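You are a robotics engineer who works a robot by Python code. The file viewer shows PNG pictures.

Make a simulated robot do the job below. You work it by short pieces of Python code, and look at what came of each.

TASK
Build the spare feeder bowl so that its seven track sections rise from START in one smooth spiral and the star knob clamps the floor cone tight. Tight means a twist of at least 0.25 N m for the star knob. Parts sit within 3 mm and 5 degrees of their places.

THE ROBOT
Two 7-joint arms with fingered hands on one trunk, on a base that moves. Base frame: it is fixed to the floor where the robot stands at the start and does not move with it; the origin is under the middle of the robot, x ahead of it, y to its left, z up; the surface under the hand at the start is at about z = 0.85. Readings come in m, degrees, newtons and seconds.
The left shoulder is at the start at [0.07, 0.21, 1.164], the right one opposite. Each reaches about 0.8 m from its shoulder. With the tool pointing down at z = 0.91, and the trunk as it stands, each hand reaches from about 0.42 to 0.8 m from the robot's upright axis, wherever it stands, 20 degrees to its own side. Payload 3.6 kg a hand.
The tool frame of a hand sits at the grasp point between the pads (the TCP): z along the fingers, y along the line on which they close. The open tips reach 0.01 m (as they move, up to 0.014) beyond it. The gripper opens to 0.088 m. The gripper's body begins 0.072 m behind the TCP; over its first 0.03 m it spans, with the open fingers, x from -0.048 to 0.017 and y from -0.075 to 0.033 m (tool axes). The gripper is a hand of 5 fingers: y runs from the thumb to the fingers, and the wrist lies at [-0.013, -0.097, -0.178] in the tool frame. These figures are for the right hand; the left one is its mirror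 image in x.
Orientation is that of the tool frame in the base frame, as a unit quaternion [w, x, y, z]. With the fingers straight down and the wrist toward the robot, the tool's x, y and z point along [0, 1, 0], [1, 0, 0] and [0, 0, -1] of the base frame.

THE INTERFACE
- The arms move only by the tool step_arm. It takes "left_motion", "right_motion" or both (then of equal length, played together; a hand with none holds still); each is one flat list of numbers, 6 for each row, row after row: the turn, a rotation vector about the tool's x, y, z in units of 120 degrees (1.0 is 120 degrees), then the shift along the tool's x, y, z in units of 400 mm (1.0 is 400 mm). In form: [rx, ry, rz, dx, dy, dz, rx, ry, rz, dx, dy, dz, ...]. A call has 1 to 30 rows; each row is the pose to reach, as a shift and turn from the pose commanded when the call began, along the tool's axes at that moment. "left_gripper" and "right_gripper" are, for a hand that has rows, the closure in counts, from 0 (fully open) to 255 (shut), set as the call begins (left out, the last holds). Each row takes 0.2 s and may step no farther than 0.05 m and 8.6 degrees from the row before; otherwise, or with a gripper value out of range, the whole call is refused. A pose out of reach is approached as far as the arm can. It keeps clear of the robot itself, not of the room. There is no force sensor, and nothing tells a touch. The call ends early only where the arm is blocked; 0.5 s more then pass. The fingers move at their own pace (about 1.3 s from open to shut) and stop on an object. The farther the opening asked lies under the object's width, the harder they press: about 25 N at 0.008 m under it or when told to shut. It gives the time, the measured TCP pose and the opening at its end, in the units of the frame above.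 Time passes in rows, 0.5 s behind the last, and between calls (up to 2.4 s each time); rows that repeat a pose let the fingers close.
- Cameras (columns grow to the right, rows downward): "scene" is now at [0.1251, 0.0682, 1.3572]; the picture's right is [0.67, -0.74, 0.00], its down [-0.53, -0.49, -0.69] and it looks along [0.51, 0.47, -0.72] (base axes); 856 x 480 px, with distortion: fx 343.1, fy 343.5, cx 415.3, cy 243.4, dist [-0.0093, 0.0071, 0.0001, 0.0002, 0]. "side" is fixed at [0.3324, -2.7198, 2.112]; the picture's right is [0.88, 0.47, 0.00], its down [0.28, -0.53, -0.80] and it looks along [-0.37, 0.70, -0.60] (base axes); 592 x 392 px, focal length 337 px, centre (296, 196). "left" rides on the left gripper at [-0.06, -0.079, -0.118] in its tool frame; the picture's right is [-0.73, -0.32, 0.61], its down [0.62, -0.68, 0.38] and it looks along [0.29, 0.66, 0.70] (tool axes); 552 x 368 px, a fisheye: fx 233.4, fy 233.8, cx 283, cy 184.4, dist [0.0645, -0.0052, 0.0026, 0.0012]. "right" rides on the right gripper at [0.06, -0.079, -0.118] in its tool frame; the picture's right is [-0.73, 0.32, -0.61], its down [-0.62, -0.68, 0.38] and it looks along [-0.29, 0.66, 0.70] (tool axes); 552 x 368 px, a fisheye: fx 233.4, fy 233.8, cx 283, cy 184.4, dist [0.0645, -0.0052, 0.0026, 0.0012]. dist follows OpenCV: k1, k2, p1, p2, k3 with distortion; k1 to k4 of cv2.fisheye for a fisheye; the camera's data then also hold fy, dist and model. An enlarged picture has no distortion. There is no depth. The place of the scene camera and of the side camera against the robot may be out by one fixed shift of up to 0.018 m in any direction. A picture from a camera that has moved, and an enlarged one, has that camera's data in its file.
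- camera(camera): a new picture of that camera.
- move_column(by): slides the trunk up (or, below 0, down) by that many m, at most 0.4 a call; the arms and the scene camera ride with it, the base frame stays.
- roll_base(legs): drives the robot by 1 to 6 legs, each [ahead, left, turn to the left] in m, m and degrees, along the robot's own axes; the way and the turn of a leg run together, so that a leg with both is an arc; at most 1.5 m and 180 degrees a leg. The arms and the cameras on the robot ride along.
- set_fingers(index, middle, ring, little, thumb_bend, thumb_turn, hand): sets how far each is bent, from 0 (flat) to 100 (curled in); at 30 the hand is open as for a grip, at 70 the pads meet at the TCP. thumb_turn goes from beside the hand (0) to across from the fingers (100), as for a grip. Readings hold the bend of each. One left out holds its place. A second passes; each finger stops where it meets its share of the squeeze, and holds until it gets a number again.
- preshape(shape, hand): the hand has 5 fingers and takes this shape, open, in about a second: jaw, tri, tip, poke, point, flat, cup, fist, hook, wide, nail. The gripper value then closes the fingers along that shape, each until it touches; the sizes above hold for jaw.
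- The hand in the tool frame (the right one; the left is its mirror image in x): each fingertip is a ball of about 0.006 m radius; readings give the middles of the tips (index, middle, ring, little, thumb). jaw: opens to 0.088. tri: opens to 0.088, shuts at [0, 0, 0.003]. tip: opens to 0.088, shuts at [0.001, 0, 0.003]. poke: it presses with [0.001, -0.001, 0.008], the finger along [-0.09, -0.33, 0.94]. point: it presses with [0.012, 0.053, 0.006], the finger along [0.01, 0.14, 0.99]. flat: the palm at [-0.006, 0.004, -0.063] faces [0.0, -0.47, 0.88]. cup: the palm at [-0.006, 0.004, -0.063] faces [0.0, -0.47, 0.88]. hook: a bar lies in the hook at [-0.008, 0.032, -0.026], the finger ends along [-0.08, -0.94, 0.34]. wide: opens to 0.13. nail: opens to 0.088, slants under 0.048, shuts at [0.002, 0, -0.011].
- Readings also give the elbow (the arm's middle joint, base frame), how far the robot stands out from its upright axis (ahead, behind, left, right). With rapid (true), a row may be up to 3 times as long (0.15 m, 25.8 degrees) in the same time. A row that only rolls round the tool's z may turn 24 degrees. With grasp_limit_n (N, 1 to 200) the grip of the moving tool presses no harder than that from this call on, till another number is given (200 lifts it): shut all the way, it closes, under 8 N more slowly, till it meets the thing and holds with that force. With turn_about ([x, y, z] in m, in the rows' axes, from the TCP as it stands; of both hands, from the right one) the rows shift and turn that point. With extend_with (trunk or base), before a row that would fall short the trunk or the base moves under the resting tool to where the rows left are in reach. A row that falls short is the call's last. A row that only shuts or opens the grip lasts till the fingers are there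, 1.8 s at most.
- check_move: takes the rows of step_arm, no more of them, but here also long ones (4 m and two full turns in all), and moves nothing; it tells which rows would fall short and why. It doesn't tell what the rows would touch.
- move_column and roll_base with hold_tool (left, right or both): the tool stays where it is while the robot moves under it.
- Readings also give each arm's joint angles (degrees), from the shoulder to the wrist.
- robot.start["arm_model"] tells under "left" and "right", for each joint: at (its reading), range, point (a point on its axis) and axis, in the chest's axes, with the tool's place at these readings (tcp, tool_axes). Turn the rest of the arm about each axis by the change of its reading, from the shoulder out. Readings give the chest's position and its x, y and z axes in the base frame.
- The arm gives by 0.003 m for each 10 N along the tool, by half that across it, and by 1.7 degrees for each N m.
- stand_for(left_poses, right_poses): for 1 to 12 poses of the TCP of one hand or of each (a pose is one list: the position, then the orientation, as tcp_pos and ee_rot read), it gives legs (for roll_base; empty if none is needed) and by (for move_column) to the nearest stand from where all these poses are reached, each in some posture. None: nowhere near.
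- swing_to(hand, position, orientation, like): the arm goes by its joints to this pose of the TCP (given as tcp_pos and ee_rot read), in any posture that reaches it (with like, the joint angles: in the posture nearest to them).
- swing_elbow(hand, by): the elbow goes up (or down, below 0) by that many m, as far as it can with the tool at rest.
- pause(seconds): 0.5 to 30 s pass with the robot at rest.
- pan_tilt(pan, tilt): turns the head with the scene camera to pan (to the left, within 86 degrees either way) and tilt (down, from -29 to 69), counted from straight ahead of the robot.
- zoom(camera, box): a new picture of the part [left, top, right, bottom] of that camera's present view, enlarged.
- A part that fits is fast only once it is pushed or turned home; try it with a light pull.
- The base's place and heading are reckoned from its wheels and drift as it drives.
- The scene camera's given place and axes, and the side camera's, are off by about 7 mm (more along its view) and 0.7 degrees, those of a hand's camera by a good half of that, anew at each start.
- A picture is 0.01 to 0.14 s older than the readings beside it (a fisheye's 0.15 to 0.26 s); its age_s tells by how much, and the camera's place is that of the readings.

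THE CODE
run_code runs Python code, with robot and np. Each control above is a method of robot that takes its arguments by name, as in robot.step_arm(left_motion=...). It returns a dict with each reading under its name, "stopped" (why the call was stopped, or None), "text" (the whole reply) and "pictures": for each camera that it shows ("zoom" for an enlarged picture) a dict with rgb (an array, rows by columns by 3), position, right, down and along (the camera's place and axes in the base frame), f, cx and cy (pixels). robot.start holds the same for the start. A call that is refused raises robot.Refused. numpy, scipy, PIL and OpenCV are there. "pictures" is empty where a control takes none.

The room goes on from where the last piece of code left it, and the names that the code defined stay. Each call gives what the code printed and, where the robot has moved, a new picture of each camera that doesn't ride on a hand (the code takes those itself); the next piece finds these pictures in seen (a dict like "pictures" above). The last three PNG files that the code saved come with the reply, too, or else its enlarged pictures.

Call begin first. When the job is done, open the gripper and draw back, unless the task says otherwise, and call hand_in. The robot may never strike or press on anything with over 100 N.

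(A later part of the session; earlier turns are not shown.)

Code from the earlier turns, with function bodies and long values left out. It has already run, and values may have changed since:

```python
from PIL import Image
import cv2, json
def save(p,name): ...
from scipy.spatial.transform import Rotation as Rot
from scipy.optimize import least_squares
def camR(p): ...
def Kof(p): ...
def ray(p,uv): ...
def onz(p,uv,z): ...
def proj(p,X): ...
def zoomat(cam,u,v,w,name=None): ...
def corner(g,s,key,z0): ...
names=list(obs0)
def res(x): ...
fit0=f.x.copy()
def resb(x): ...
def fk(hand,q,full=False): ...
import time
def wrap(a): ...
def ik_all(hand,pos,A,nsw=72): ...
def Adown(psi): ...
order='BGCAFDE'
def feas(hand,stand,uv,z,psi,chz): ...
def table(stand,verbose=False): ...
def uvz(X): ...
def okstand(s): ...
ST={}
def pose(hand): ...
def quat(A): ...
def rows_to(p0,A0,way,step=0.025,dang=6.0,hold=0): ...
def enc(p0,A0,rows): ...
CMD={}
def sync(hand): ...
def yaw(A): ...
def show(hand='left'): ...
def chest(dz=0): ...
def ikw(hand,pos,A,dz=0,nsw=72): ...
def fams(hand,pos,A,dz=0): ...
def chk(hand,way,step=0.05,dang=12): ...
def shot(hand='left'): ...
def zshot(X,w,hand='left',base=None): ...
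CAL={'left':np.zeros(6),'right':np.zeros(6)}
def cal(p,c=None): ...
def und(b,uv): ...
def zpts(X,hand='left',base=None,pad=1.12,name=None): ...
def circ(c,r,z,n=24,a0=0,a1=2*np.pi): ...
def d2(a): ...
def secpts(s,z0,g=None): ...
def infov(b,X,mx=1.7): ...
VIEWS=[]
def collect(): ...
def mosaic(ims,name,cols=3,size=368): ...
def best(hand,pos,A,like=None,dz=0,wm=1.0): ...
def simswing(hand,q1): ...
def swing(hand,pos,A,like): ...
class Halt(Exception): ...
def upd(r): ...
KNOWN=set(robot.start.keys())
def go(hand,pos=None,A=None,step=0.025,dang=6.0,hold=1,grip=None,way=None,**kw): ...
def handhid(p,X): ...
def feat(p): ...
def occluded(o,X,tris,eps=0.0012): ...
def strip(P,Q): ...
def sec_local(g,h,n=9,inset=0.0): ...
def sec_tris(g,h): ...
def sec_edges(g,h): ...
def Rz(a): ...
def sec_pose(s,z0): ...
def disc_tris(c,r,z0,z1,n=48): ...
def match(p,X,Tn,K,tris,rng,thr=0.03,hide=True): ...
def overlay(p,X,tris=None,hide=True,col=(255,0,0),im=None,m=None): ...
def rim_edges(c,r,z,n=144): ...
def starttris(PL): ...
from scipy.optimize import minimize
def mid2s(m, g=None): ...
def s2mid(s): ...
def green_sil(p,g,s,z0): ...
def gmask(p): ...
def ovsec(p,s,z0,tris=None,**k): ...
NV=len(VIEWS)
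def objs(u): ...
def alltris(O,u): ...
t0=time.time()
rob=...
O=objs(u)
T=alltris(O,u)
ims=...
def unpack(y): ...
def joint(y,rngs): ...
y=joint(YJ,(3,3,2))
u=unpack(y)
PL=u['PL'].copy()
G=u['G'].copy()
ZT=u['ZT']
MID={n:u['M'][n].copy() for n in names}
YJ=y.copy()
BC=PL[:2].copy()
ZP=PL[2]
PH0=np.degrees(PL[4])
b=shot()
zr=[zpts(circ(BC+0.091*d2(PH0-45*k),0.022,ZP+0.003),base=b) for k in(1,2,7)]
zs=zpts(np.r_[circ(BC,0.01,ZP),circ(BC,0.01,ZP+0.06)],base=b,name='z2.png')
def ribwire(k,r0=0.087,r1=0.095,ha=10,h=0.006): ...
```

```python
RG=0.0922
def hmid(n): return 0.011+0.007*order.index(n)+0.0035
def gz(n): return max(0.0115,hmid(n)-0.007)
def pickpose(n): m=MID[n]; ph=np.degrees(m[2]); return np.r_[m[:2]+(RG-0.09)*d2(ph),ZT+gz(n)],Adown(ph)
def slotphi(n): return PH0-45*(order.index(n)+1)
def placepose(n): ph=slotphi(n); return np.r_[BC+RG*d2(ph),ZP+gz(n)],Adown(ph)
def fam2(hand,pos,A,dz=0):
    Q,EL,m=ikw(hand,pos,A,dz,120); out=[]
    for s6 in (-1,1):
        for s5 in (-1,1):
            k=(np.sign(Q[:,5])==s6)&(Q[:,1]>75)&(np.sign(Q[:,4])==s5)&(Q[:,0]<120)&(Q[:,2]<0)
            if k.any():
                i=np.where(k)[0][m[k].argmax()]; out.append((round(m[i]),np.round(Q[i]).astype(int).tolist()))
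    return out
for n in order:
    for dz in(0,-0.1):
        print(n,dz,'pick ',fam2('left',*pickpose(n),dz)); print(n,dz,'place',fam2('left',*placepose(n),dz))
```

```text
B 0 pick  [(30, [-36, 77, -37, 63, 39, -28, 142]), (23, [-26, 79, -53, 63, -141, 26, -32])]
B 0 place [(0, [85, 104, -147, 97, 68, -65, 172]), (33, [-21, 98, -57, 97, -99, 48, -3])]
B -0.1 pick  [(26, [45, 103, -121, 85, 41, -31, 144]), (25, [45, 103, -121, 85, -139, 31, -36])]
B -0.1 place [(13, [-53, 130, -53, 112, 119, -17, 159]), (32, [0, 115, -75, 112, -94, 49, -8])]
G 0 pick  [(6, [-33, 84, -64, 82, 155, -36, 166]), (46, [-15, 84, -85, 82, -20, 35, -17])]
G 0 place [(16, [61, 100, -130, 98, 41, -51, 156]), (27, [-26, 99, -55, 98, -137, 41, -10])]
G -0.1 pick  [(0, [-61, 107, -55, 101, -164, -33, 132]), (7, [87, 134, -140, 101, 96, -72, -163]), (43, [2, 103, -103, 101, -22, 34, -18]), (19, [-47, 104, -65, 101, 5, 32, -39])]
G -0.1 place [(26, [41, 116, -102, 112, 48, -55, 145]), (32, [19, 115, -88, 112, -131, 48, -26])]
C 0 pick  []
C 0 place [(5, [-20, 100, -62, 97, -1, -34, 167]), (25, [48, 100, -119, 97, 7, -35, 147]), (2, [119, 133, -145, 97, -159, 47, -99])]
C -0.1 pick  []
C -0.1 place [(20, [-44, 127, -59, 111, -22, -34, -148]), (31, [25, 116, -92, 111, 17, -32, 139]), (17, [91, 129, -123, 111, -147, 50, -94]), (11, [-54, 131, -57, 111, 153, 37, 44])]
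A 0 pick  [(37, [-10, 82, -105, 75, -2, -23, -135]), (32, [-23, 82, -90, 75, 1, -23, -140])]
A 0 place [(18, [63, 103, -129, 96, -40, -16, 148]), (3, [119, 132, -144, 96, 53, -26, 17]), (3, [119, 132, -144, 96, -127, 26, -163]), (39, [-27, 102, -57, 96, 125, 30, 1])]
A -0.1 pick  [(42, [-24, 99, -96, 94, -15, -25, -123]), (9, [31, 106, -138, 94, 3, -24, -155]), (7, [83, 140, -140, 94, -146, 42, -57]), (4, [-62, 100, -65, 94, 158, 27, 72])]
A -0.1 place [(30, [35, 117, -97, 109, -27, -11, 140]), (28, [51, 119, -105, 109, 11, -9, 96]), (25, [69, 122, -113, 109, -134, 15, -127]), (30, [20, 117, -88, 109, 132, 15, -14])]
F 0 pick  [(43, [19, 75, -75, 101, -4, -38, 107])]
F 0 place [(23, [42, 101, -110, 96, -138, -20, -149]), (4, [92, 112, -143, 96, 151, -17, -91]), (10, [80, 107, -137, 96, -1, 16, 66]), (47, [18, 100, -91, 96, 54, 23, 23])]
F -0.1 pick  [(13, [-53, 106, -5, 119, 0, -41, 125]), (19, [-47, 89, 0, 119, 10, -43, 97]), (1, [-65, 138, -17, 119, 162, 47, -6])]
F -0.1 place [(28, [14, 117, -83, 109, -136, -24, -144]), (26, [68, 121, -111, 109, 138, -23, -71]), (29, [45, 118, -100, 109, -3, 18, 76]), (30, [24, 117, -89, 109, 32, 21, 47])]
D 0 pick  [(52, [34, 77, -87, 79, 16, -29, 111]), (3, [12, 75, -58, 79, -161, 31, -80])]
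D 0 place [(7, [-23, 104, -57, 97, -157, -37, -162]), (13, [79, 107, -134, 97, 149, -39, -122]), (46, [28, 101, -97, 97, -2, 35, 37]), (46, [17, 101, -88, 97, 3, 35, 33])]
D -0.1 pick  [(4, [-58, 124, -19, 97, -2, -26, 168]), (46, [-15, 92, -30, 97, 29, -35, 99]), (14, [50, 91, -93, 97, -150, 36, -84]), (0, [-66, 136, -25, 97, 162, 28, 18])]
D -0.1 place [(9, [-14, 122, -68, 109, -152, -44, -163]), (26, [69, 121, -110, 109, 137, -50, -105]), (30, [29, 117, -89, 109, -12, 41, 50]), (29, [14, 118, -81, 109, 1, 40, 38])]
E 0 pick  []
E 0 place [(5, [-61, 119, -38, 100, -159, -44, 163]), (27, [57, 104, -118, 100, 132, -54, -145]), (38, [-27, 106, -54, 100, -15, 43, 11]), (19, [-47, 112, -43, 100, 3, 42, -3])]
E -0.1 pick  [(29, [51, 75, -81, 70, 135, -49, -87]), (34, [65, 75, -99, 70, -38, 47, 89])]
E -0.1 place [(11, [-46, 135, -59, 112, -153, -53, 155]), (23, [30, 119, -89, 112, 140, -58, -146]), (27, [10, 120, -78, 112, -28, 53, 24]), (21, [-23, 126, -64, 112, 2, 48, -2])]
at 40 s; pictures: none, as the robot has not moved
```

```python
P,A=pickpose('B')
r=go('left',way=[(np.r_[BC+[-0.02,0.06],1.07],Adown(160)),(np.r_[P[:2],1.08],Adown(110))]); show()
def column(by):
    c0={h:pose(h) for h in CMD}
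    r=upd(robot.move_column(by=by))
    for h in CMD: sync(h)
    return r
r=column(-0.09); show()
r=go('left',np.r_[P[:2],0.97],A,grip=100,hold=3); show(); print(ST['left_fingertips'])
def fitpose(pics,edges,R,t,tris_local=None,tris=None,dof=(0,1,2,3,4,5),rngs=(10,6,3,2),piv=np.zeros(3),prior=None,verbose=True):
    """edges in local frame; returns R,t. dof over [dx,dy,dz,rx,ry,rz] in local axes about piv"""
    X,Tn,K=edges; dof=list(dof); R0,t0=R.copy(),t.copy(); x=np.zeros(len(dof))
    def mk(x):
        d=np.zeros(6); d[dof]=x; Rn=R0@Rot.from_rotvec(d[3:]).as_matrix(); return Rn,t0+R0@(piv+d[:3])-Rn@piv
    pr=np.array([0.004,0.004,0.004,0.05,0.05,0.05] if prior is None else prior)[dof]
    for rng in rngs:
        R,t=mk(x); T=[a for a in(None if tris_local is None else tris_local@R.T+t,tris) if a is not None]; T=np.concatenate(T) if T else None
        M=[(cal(p),match(p,X@R.T+t,Tn@R.T,K,T,rng)) for p in pics]
        def rs(x):
            R,t=mk(x); return np.concatenate([((proj(q,X[idx]@R.T+t)-uv)*nr).sum(1)*w for q,(idx,uv,nr,w) in M if len(idx)])
        c=max(0.8,rng/4); f=least_squares(lambda x:np.r_[rob(rs(x),c),x/pr],x,x_scale=0.001); x=f.x
    r_=rs(x); sd=np.sqrt(np.diag(np.linalg.inv(f.jac.T@f.jac)))
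    if verbose: print('  fit n',len(r_),'med px %.2f'%np.median(np.abs(r_)),'inl %.2f'%np.mean(np.abs(r_)<1),'sd(mm,mrad)',np.round(sd*1000,2))
    return mk(x)
PIV=np.array([RG,0,0.0])
def hlo(n): return 0.0112+0.00695*order.index(n)
def secRt(n): return sec_pose(mid2s(MID[n]),ZT)
def desc(R,t):
    rv=np.degrees(Rot.from_matrix(R).as_euler('ZYX')); return 'mid %s phi %.2f pitch %.2f roll %.2f'%(t+R@PIV,rv[0],rv[1],rv[2])
G[4]=0.0069
b=shot(); R,t=secRt('B'); z=zpts(secpts(mid2s(MID['B']),ZT),base=b,pad=1.4)
R2,t2=fitpose([z],sec_edges(G,hlo('B')),R,t,sec_tris(G,hlo('B')),dof=(0,1,5),piv=PIV); print(desc(R,t)); print(desc(R2,t2))
mosaic([b['rgb'],overlay(z,sec_edges(G,hlo('B'))[0]@R2.T+t2,sec_tris(G,hlo('B'))@R2.T+t2)],'m1.png',2,552)
```

```text
NOTE: left joints allow a turn about the tool's z of [150.0, -80.0]
left pos [0.4488 0.633  1.0812] yaw 110.04 err mm [0.4 0.6 1.2] rot err [-0.13  0.09  0.04] w 0.0861 q [5.8, 119.9, -85.2, 97.1, -108.8, 30.5, -44.4] elb uvz [0.4906 0.2866 1.5105] chest z 1.3847
left pos [0.4476 0.6342 0.9914] yaw 110.28 err mm [0. 0. 0.] rot err [0. 0. 0.] w 0.0861 q [6.5, 119.8, -85.5, 97.1, -109.1, 31.0, -44.5] elb uvz [0.492  0.2842 1.4231] chest z 1.2962
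NOTE: left joints allow a turn about the tool's z of [130.0, -90.0]
left pos [0.4499 0.6311 0.9682] yaw 96.54 err mm [ 1.5 -1.3 -1.8] rot err [-0.25  0.33 -0.14] w 0.0546 q [10.6, 117.3, -91.2, 97.8, -130.8, 25.7, -36.7] elb uvz [0.4815 0.2914 1.4119] chest z 1.2963
[[-0.007, 0.0337, 0.0047], [0.0078, 0.0329, 0.0027], [0.021, -0.0056, -0.0464], [0.0297, -0.0073, -0.0519], [-0.0003, -0.0332, 0.0034]]
  fit n 174 med px 0.34 inl 0.90 sd(mm,mrad) [0.02 0.04 1.19]
mid [0.4484 0.6324 0.8501] phi 96.68 pitch 0.00 roll 0.00
mid [0.4482 0.634  0.8501] phi 96.64 pitch 0.00 roll 0.00
at 48 s; pictures: scene, side, m1.png
```

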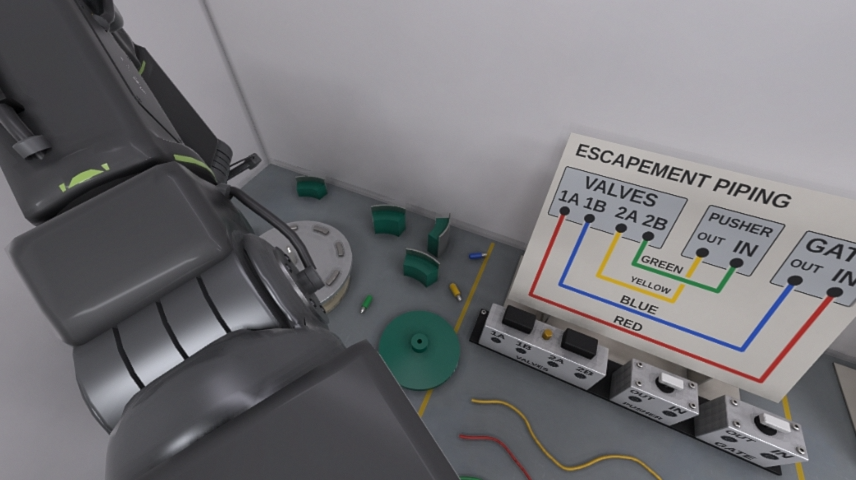

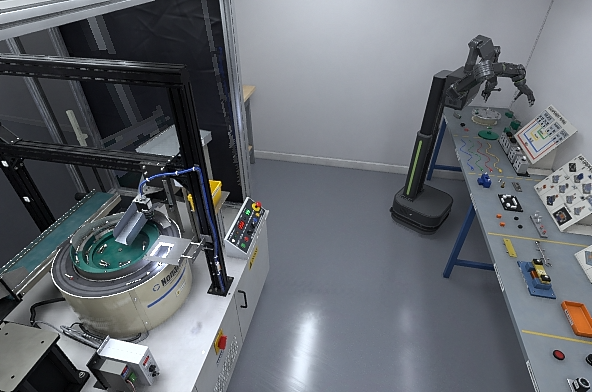

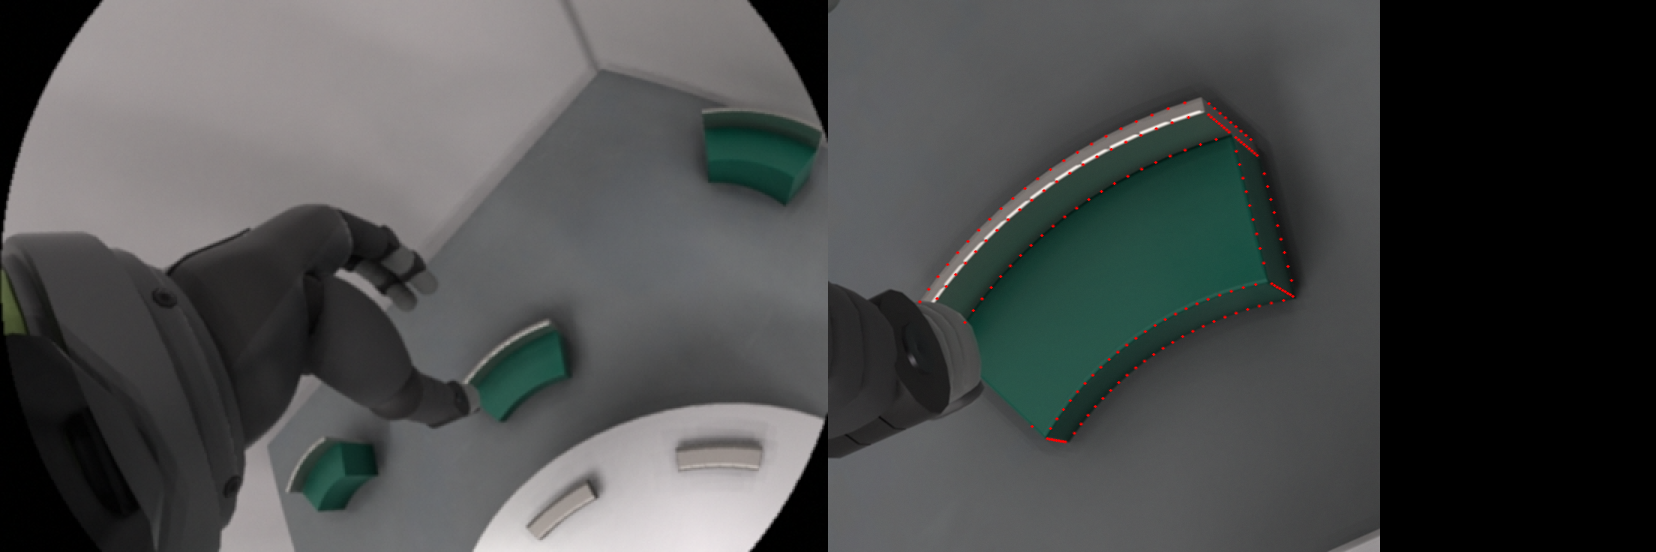

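```python
def nudge(hand,dp=(0,0,0),drv=(0,0,0),hold=2,step=0.01,**kw):
    """world shift and world rotation vector (deg) about the TCP"""
    p,A=CMD[hand]; return go(hand,p+np.array(dp,float),Rot.from_rotvec(np.radians(drv)).as_matrix()@A,step=step,hold=hold,**kw)
def settle(hand,P,A,tol=0.0005,atol=0.25,n=2):
    for i in range(n):
        p,Am=pose(hand); dp=P-p; drv=np.degrees(Rot.from_matrix(A@Am.T).as_rotvec())
        if np.linalg.norm(dp)<tol and np.linalg.norm(drv)<atol: break
        if np.linalg.norm(dp)>0.01: raise Halt('large error')
        nudge(hand,dp,drv); CMD[hand]=(np.array(P,float),A)
def goto(hand,P,A,**kw):
    kw.setdefault('hold',2); go(hand,P,A,**kw); settle(hand,np.array(P,float),A)
def capsules(tips):
    tips=np.array(tips); C=[]
    th=tips[4]; C+=[(th,th+[0,-0.008,-0.018],0.0085),(th+[0,-0.008,-0.018],np.array([0,0.45*th[1]-0.028,-0.048]),0.0115),(np.array([0,0.45*th[1]-0.028,-0.048]),np.array([0,-0.035,-0.09]),0.017)]
    for f in tips[:2]:
        k=np.array([f[0],0.45*f[1]+0.018,-0.04]); C+=[(f,f+[0,0.007,-0.018],0.008),(f+[0,0.007,-0.018],k,0.009),(k,np.array([f[0],0.015,-0.075]),0.013)]
    for f in tips[2:4]: C+=[(f,np.array([f[0],0.025,-0.04]),0.009)]
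    C+=[(np.array([0.01,-0.01,-0.085]),np.array([0.012,-0.06,-0.14]),0.035)]
    return C
def handhid(p,X):
    if 'tips' not in p: return np.zeros(len(X),bool)
    T,A=p['tool']; o=A.T@(cal(p)['position']-T); Xl=(X-T)@A; d=Xl-o; L=np.linalg.norm(d,axis=1); d=d/L[:,None]; h=np.zeros(len(X),bool)
    for a,b_,r in capsules(p['tips']):
        S=a+np.linspace(0,1,8)[:,None]*(b_-a)-o; tt=d@S.T; dist2=(S**2).sum(1)[None]-tt**2
        h|=((dist2<r*r)&(tt<L[:,None]+0.002)).any(1)
    return h
def shot(hand='left'):
    p=robot.camera(camera=hand)['pictures'][hand]; p['tool']=pose(hand); p['hand']=hand
    if hand=='left': p['tips']=ST['left_fingertips']
    return p
_zp=zpts
def zpts(X,hand='left',base=None,pad=1.12,name=None):
    b=base or shot(hand); p=_zp(X,hand,b,pad,name)
    if 'tips' in b: p['tips']=b['tips']
    return p
def localpts(n): 
    c=sec_local(G,hlo(n),3); return np.vstack([c[k] for k in('ib','it','ww','wb')])
def seesec(n,R,t,dof=(0,1,2,3,4,5),b=None,tris=None,rngs=(12,8,4,2),prior=None):
    b=b or shot(); z=zpts(localpts(n)@R.T+t,base=b,pad=1.3); E=sec_edges(G,hlo(n)); T=sec_tris(G,hlo(n))
    R2,t2=fitpose([z],E,R,t,T,tris,dof=dof,piv=PIV,rngs=rngs,prior=prior); print(n,desc(R2,t2))
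    return R2,t2,overlay(z,E[0]@R2.T+t2,T@R2.T+t2 if tris is None else np.concatenate([tris,T@R2.T+t2]))
P=np.r_[(t2+R2@PIV)[:2],0.895]; A=Adown(96.65)
goto('left',P,A,step=0.015); show()
b=shot(); R3,t3,im=seesec('B',R2,t2,dof=(0,1,2,5),b=b)
# hand mask check
uu,vv=np.meshgrid(np.arange(150,400,4),np.arange(100,330,4)); X=cal(b)['position']+ray(cal(b),np.c_[uu.ravel(),vv.ravel()])*0.3; hm=handhid(b,X)
fb=b['rgb'].copy(); fb[vv.ravel()[hm],uu.ravel()[hm]]=(255,255,0)
mosaic([fb[90:340,150:400],im],'m1.png',2,552)
```

```text
NOTE: left joints allow a turn about the tool's z of [10.0, -90.0]
NOTE: left joints allow a turn about the tool's z of [10.0, -90.0]
NOTE: left joints allow a turn about the tool's z of [10.0, -90.0]
left pos [0.448  0.6351 0.8945] yaw 96.54 err mm [-0.2  1.1 -0.5] rot err [ 0.12 -0.11 -0.11] w 0.0547 q [14.1, 104.6, -96.7, 88.3, -139.8, 26.6, -27.1] elb uvz [0.4986 0.3047 1.3418] chest z 1.2963
  fit n 1 med px 0.03 inl 1.00 sd(mm,mrad) [ 2.78  3.9   3.11 49.17]
B mid [0.449  0.6323 0.8485] phi 96.96 pitch 0.00 roll 0.00
at 51 s; pictures: scene, side, m1.png
```

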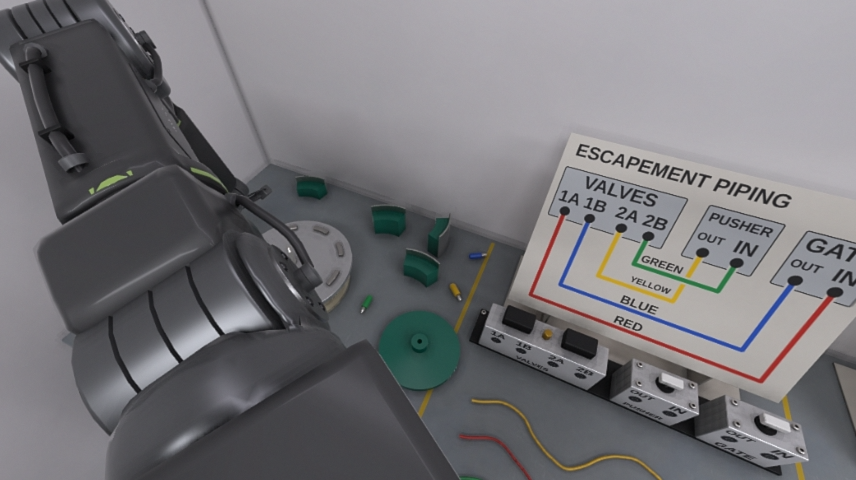

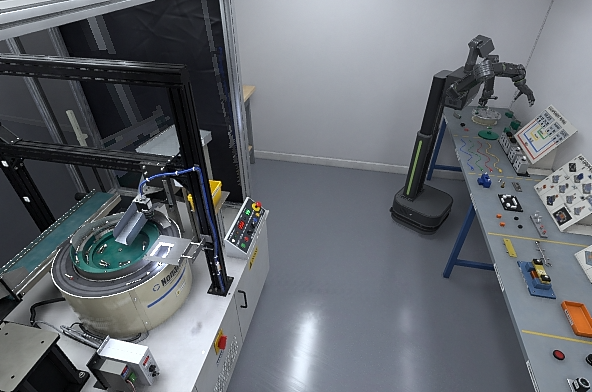

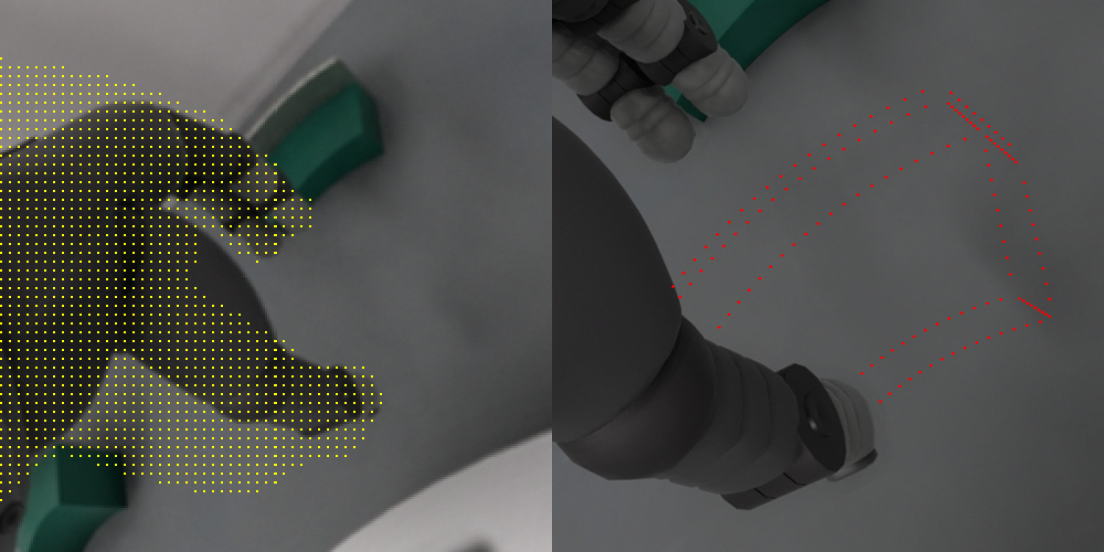

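```python
Image.fromarray(cv2.resize(b['rgb'],None,fx=2,fy=2,interpolation=cv2.INTER_CUBIC)).save('left.png')
print({k:v for k,v in b.items() if k!='rgb'})
r=robot.zoom(camera='side',box=[435,75,535,141]); save(r['pictures']['zoom'],'z1.png')
print(onz(cal(b),[(292,181),(323,158)],ZT)); print(ST)
```

```text
{'position': array([0.517 , 0.5622, 1.0135]), 'right': array([ 0.7585, -0.2362, -0.6073]), 'down': array([-0.5413, -0.7473, -0.3854]), 'along': array([-0.3629,  0.6212, -0.6947]), 'f': 233.4, 'cx': 283.0, 'cy': 184.4, 'fy': 233.8, 'dist': array([ 0.0645, -0.0052,  0.0026,  0.0012]), 'model': 'fisheye', 'age_s': 0.204, 'tool': (array([0.448 , 0.6351, 0.8945]), array([[-0.9935, -0.1139,  0.0019],
       [-0.1139,  0.9935,  0.0021],
       [-0.0021,  0.0019, -1.    ]])), 'hand': 'left', 'tips': [[-0.007, 0.0337, 0.0047], [0.0078, 0.0329, 0.0027], [0.021, -0.0056, -0.0464], [0.0297, -0.0073, -0.0519], [-0.0005, -0.0335, 0.0032]]}
[[0.4431 0.7028 0.8501]
 [0.4812 0.7038 0.8501]]
{'stopped': None, 'clock': 50.6, 'left_tcp_pos': [0.448, 0.6351, 0.8945], 'left_ee_rot': [0.001, -0.057, 0.998, 0.001], 'left_grip_width': 0.0547, 'left_shape': 'tri', 'left_bend': [45.0, 46.0, 95.0, 96.0, 45.0, 99.0], 'left_fingertips': [[-0.007, 0.0337, 0.0047], [0.0078, 0.0329, 0.0027], [0.021, -0.0056, -0.0464], [0.0297, -0.0073, -0.0519], [-0.0005, -0.0335, 0.0032]], 'left_joint angles': [14.1, 104.6, -96.7, 88.3, -139.8, 26.6, -27.1], 'left_elbow': [0.39, 0.4351, 1.3418], 'right_tcp_pos': [0.6337, -0.2443, 1.285], 'right_ee_rot': [0.0, 0.783, 0.622, -0.002], 'right_grip_width': 0.0878, 'right_shape': 'jaw', 'right_bend': [30.0, 30.0, 30.0, 30.0, 30.0, 97.0], 'right_fingertips': [[0.0046, 0.049, 0.0017], [-0.0088, 0.0495, 0.0027], [-0.0228, 0.0509, 0.0005], [-0.0352, 0.0482, -0.0164], [-0.0004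, -0.0504, 0.0018]], 'right_joint angles': [144.7, 36.9, -116.7, 122.0, 94.1, -69.3, 81.0], 'right_elbow': [0.3608, -0.4687, 1.5026], 'trunk travel left (down, up)': [-0.83, 0.11], 'robot x, y, heading': [0.2203, -0.0516, -13.1], 'stands out': [0.511, 0.267, 0.776, 0.443], 'chest position': [0.2207, -0.0502, 1.2963], 'chest axes': [[0.9741, -0.2261, -0.0012], [0.2261, 0.9741, -0.0015], [0.0015, 0.0012, 1.0]], 'head pan, tilt': [55.0, 50.0], "left joints allow a turn about the tool's z of": [10.0, -90.0]}
at 51 s; pictures: left.png, z1.png
```

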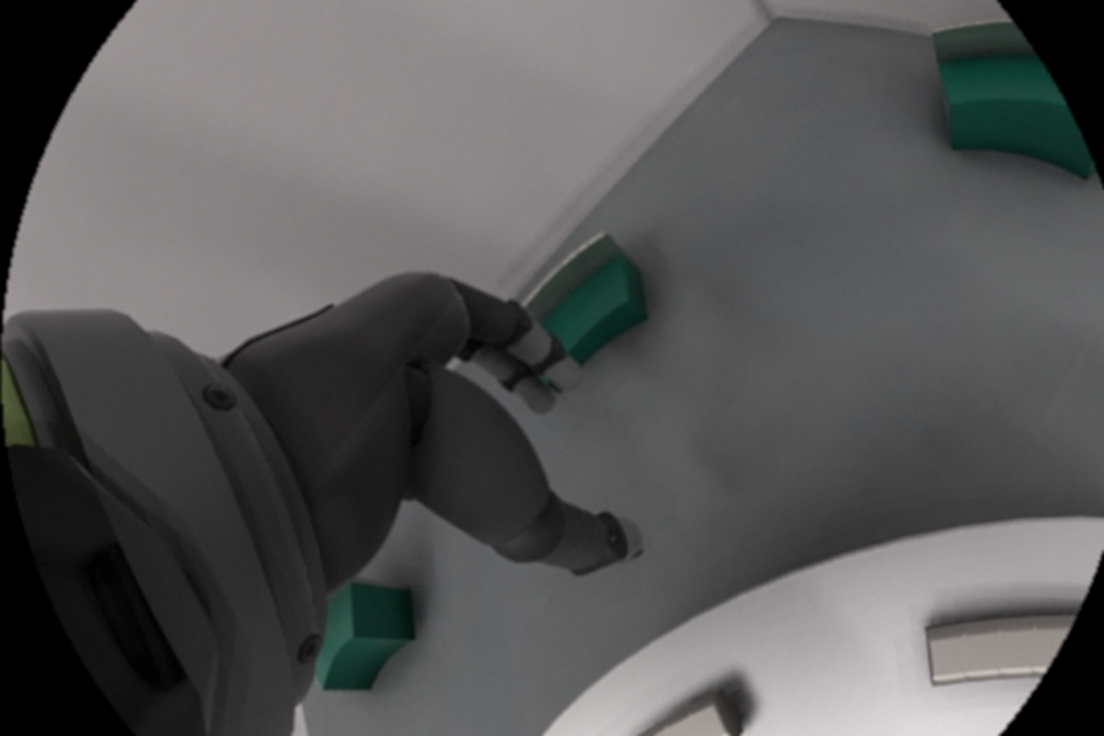

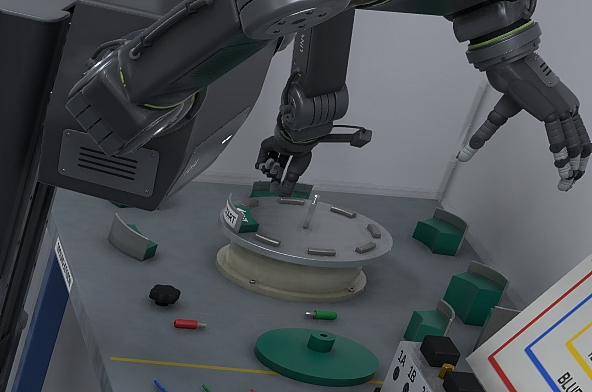

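```python
go('left',[0.44,0.68,0.97],Adown(96.6),hold=3); show()
def locate(n,m0,b=None,span=0.015):
    b=b or shot(); m=np.array(m0,float); z=zpts(secpts(mid2s(m),ZT),base=b,pad=2.0)
    def cost(d): return -((2*gmask(z)-1)*green_sil(z,G,mid2s(m+[d[0],d[1],d[2]*15,0]),ZT)).sum()/z['f']**2
    f=minimize(cost,[0,0,0],method='Nelder-Mead',options=dict(initial_simplex=np.r_[np.zeros((1,3)),np.eye(3)*span],xatol=3e-4,fatol=1e-5))
    m=m+[f.x[0],f.x[1],f.x[2]*15,0]; R,t=sec_pose(mid2s(m),ZT)
    R,t,im=seesec(n,R,t,dof=(0,1,5),b=b,rngs=(20,14,8,4,2),prior=[0.01]*3+[0.2]*3)
    ph=np.arctan2(R[1,0],R[0,0]); MID[n]=s2mid([t[0],t[1],ph,hlo(n)]); return im
b=shot(); im=locate('B',[0.458,0.718,MID['B'][2],hlo('B')],b); print(MID['B'],uvz(np.r_[MID['B'][:2],0]))
mosaic([b['rgb'],im],'m1.png',2,552)
```

```text
NOTE: left joints allow a turn about the tool's z of [100.0, -80.0]
left pos [0.4406 0.6823 0.9707] yaw 96.54 err mm [0.6 2.3 0.7] rot err [ 0.12 -0.11 -0.06] w 0.0547 q [3.6, 113.6, -91.7, 85.2, -120.0, 14.9, -44.9] elb uvz [0.4994 0.2908 1.3937] chest z 1.2963
  fit n 196 med px 0.37 inl 0.85 sd(mm,mrad) [0.02 0.03 1.15]
B mid [0.4495 0.7218 0.8501] phi 96.37 pitch 0.00 roll 0.00
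[0.4498 0.7196 1.682  0.0112] [0.6376 0.56   0.    ]
at 52 s; pictures: scene, side, m1.png
```

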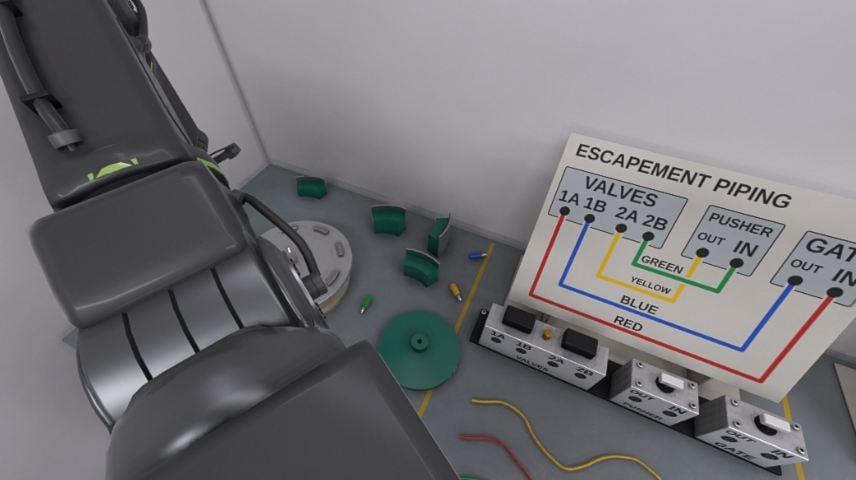

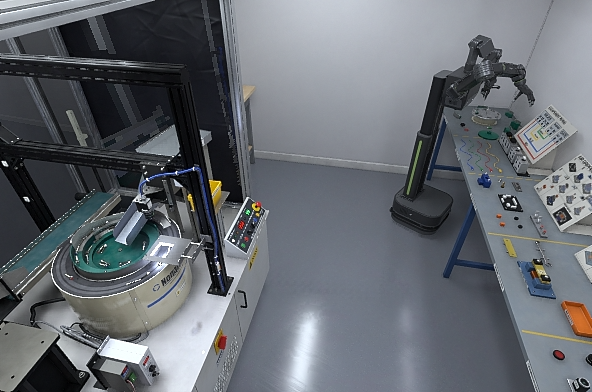

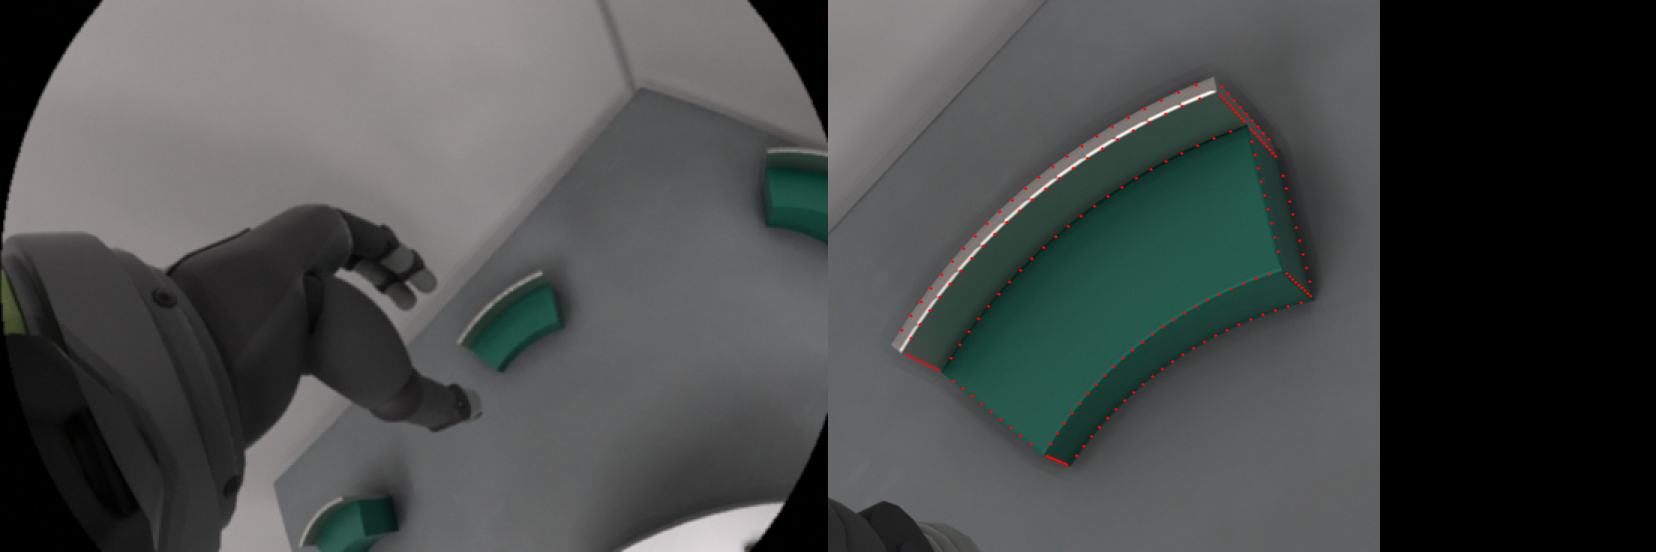

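```python
KNOWN|={"left joints allow a turn about the tool's z of","right joints allow a turn about the tool's z of"}
def capsules(tips):
    tips=np.array(tips); C=[]
    th=tips[4]; k=np.array([0,0.45*th[1]-0.018,-0.045])
    C+=[(th,th+[0,-0.006,-0.018],0.0085),(th+[0,-0.006,-0.018],k,0.011),(k,np.array([0,-0.022,-0.075]),0.02)]
    for f in tips[:2]:
        k=np.array([f[0],0.45*f[1]+0.018,-0.04]); C+=[(f,f+[0,0.007,-0.018],0.008),(f+[0,0.007,-0.018],k,0.009),(k,np.array([f[0],0.015,-0.075]),0.013)]
    for f in tips[2:4]: C+=[(f,np.array([f[0],0.025,-0.04]),0.009)]
    C+=[(np.array([0.01,-0.01,-0.085]),np.array([0.012,-0.06,-0.14]),0.03)]
    return C
P,A=pickpose('B'); goto('left',np.r_[P[:2],0.90],A,step=0.015); show()
b=shot(); R3,t3,im=seesec('B',*secRt('B'),dof=(0,1,2,5),b=b)
uu,vv=np.meshgrid(np.arange(150,400,4),np.arange(100,330,4)); X=cal(b)['position']+ray(cal(b),np.c_[uu.ravel(),vv.ravel()])*0.3; hm=handhid(b,X)
fb=b['rgb'].copy(); fb[vv.ravel()[hm],uu.ravel()[hm]]=(255,255,0)
mosaic([fb[90:340,150:400],im],'m1.png',2,552)
```

```text
left pos [0.4494 0.7227 0.899 ] yaw 96.07 err mm [-0.1  0.9 -1. ] rot err [ 0.   0.  -0.3] w 0.0547 q [-3.5, 96.4, -87.5, 61.5, -92.0, 10.7, -71.5] elb uvz [0.5092 0.302  1.3021] chest z 1.2963
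  fit n 131 med px 0.39 inl 0.83 sd(mm,mrad) [0.11 0.04 0.2  1.96]
B mid [0.4509 0.7221 0.8495] phi 96.15 pitch 0.00 roll 0.00
at 56 s; pictures: scene, side, m1.png
```

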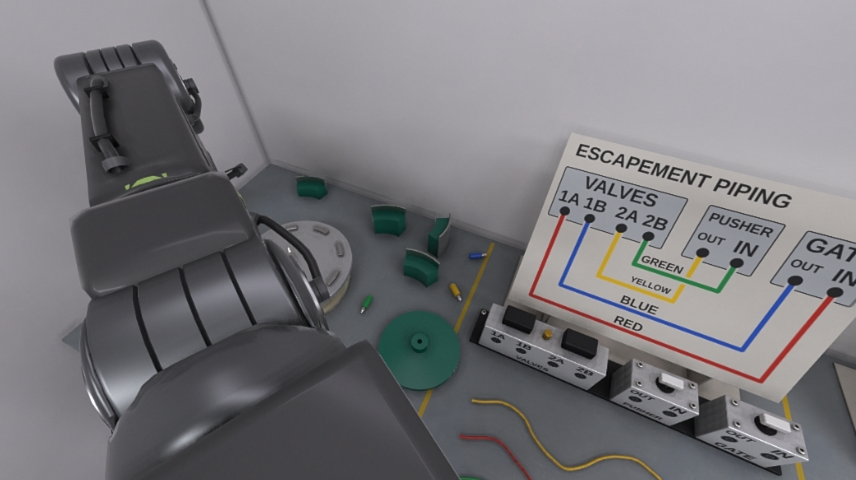

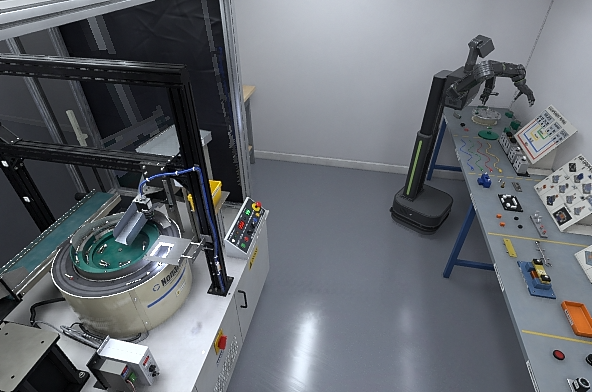

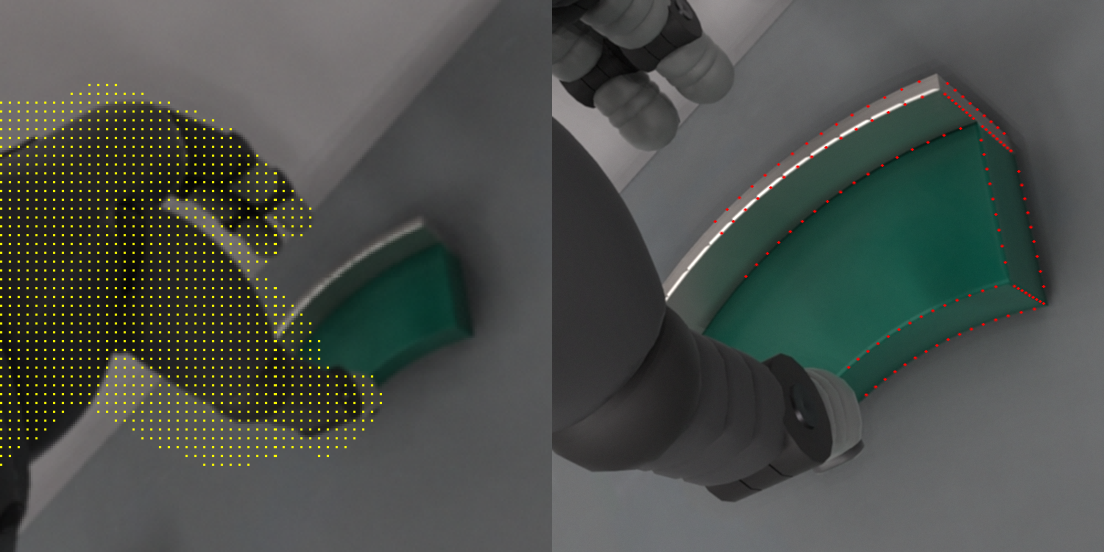

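```python
def gz(n): return max(0.0127,hmid(n)-0.0065)
P=t3+R3@PIV+[0,0,gz('B')]; A=Adown(96.2); goto('left',P,A,step=0.008); show()
R4,t4,im1=seesec('B',R3,t3,dof=(0,1,2,5))
assert np.linalg.norm(t4+R4@PIV-t3-R3@PIV)<0.003
r=go('left',grip=255,hold=7,grasp_limit_n=18); show(); print(ST['left_fingertips'],ST['left_bend'])
R5,t5,im2=seesec('B',R4,t4)
mosaic([im1,im2],'m1.png',2,552)
```

```text
left pos [0.452  0.7215 0.8614] yaw 96.42 err mm [ 1.1 -0.6 -0.8] rot err [0.11 0.01 0.22] w 0.0547 q [-3.0, 88.9, -86.6, 53.6, -91.6, 11.9, -72.8] elb uvz [0.5102 0.3028 1.2638] chest z 1.2963
  fit n 113 med px 0.50 inl 0.69 sd(mm,mrad) [0.14 0.05 0.18 2.24]
B mid [0.45   0.7224 0.8476] phi 95.51 pitch 0.00 roll 0.00
left pos [0.4517 0.7218 0.861 ] yaw 96.42 err mm [ 0.8 -0.3 -1.2] rot err [0.11 0.01 0.22] w 0.0241 q [-3.0, 88.9, -86.6, 53.5, -91.5, 11.8, -72.9] elb uvz [0.5105 0.3027 1.2597] chest z 1.2963
[[-0.0083, 0.0184, 0.0031], [0.0068, 0.0175, 0.003], [0.0205, -0.0067, -0.054], [0.0311, -0.0054, -0.0581], [0.0004, -0.022, 0.0027]] [59.0, 60.0, 100.0, 100.0, 55.0, 100.0]
  fit n 107 med px 0.55 inl 0.79 sd(mm,mrad) [0.18 0.08 0.21 3.35 4.42 3.11]
B mid [0.4504 0.7203 0.848 ] phi 96.98 pitch -0.72 roll 0.44
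at 62 s; pictures: scene, side, m1.png
```

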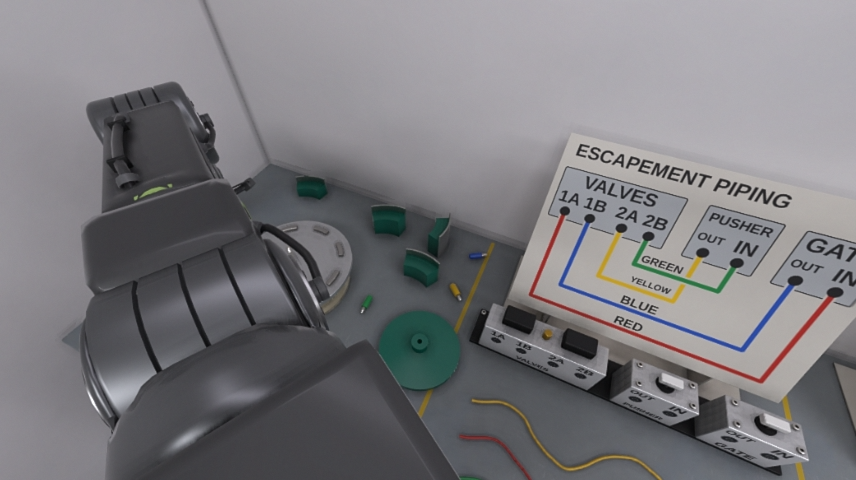

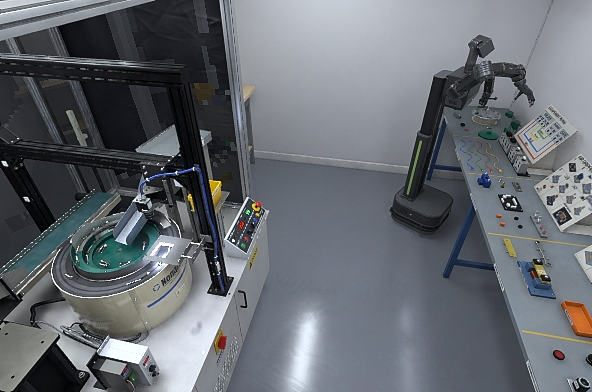

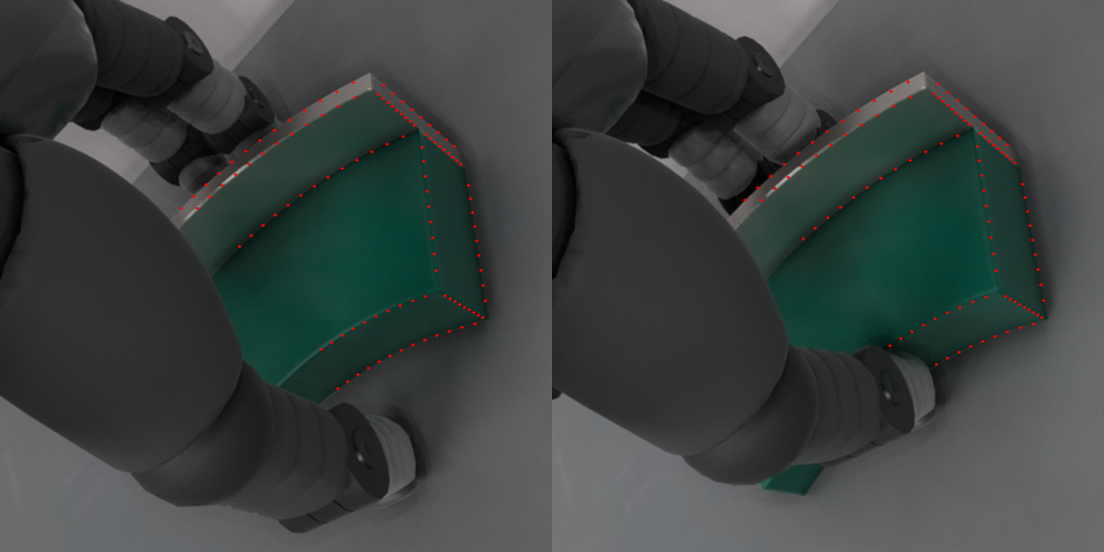

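```python
def rel(R,t):
    T,A=pose('left'); return A.T@R,A.T@(t-T)
def unrel(Rl,tl):
    T,A=pose('left'); return A@Rl,T+A@tl
HELD=rel(R5,t5)
p,A=CMD['left']; go('left',p+[0,0,0.03],step=0.006); go('left',p+[0,-0.02,0.09],step=0.015,hold=2); show(); print(ST['left_fingertips'])
b=shot(); R6,t6,im=seesec('B',*unrel(*HELD),b=b); H2=rel(R6,t6); print(HELD[1]+HELD[0]@PIV,H2[1]+H2[0]@PIV)
zB=zpts(localpts('B')@R6.T+t6,base=b,pad=1.1)
Image.fromarray(cv2.resize(overlay(zB,sec_edges(G,hlo('B'))[0]@R6.T+t6,sec_tris(G,hlo('B'))@R6.T+t6,hide=False),None,fx=2,fy=2,interpolation=cv2.INTER_CUBIC)).save('m1.png')
```

```text
left pos [0.4511 0.6988 0.9513] yaw 96.42 err mm [ 0.2 -3.3 -0.9] rot err [0.23 0.01 0.22] w 0.0241 q [-2.6, 108.0, -87.6, 76.8, -110.0, 12.5, -52.8] elb uvz [0.5128 0.2944 1.3603] chest z 1.2962
[[-0.0083, 0.0184, 0.0031], [0.0082, 0.0169, 0.0032], [0.0209, -0.0041, -0.0553], [0.0308, -0.0047, -0.0596], [-0.0022, -0.0223, 0.0022]]
  fit n 111 med px 0.37 inl 0.85 sd(mm,mrad) [0.14 0.07 0.19 3.09 4.24 2.58]
B mid [0.4515 0.6982 0.9369] phi 100.05 pitch -0.18 roll -0.72
[ 0.0014 -0.0013  0.013 ] [-0.0003 -0.0007  0.0144]
at 65 s; pictures: scene, side, m1.png
```

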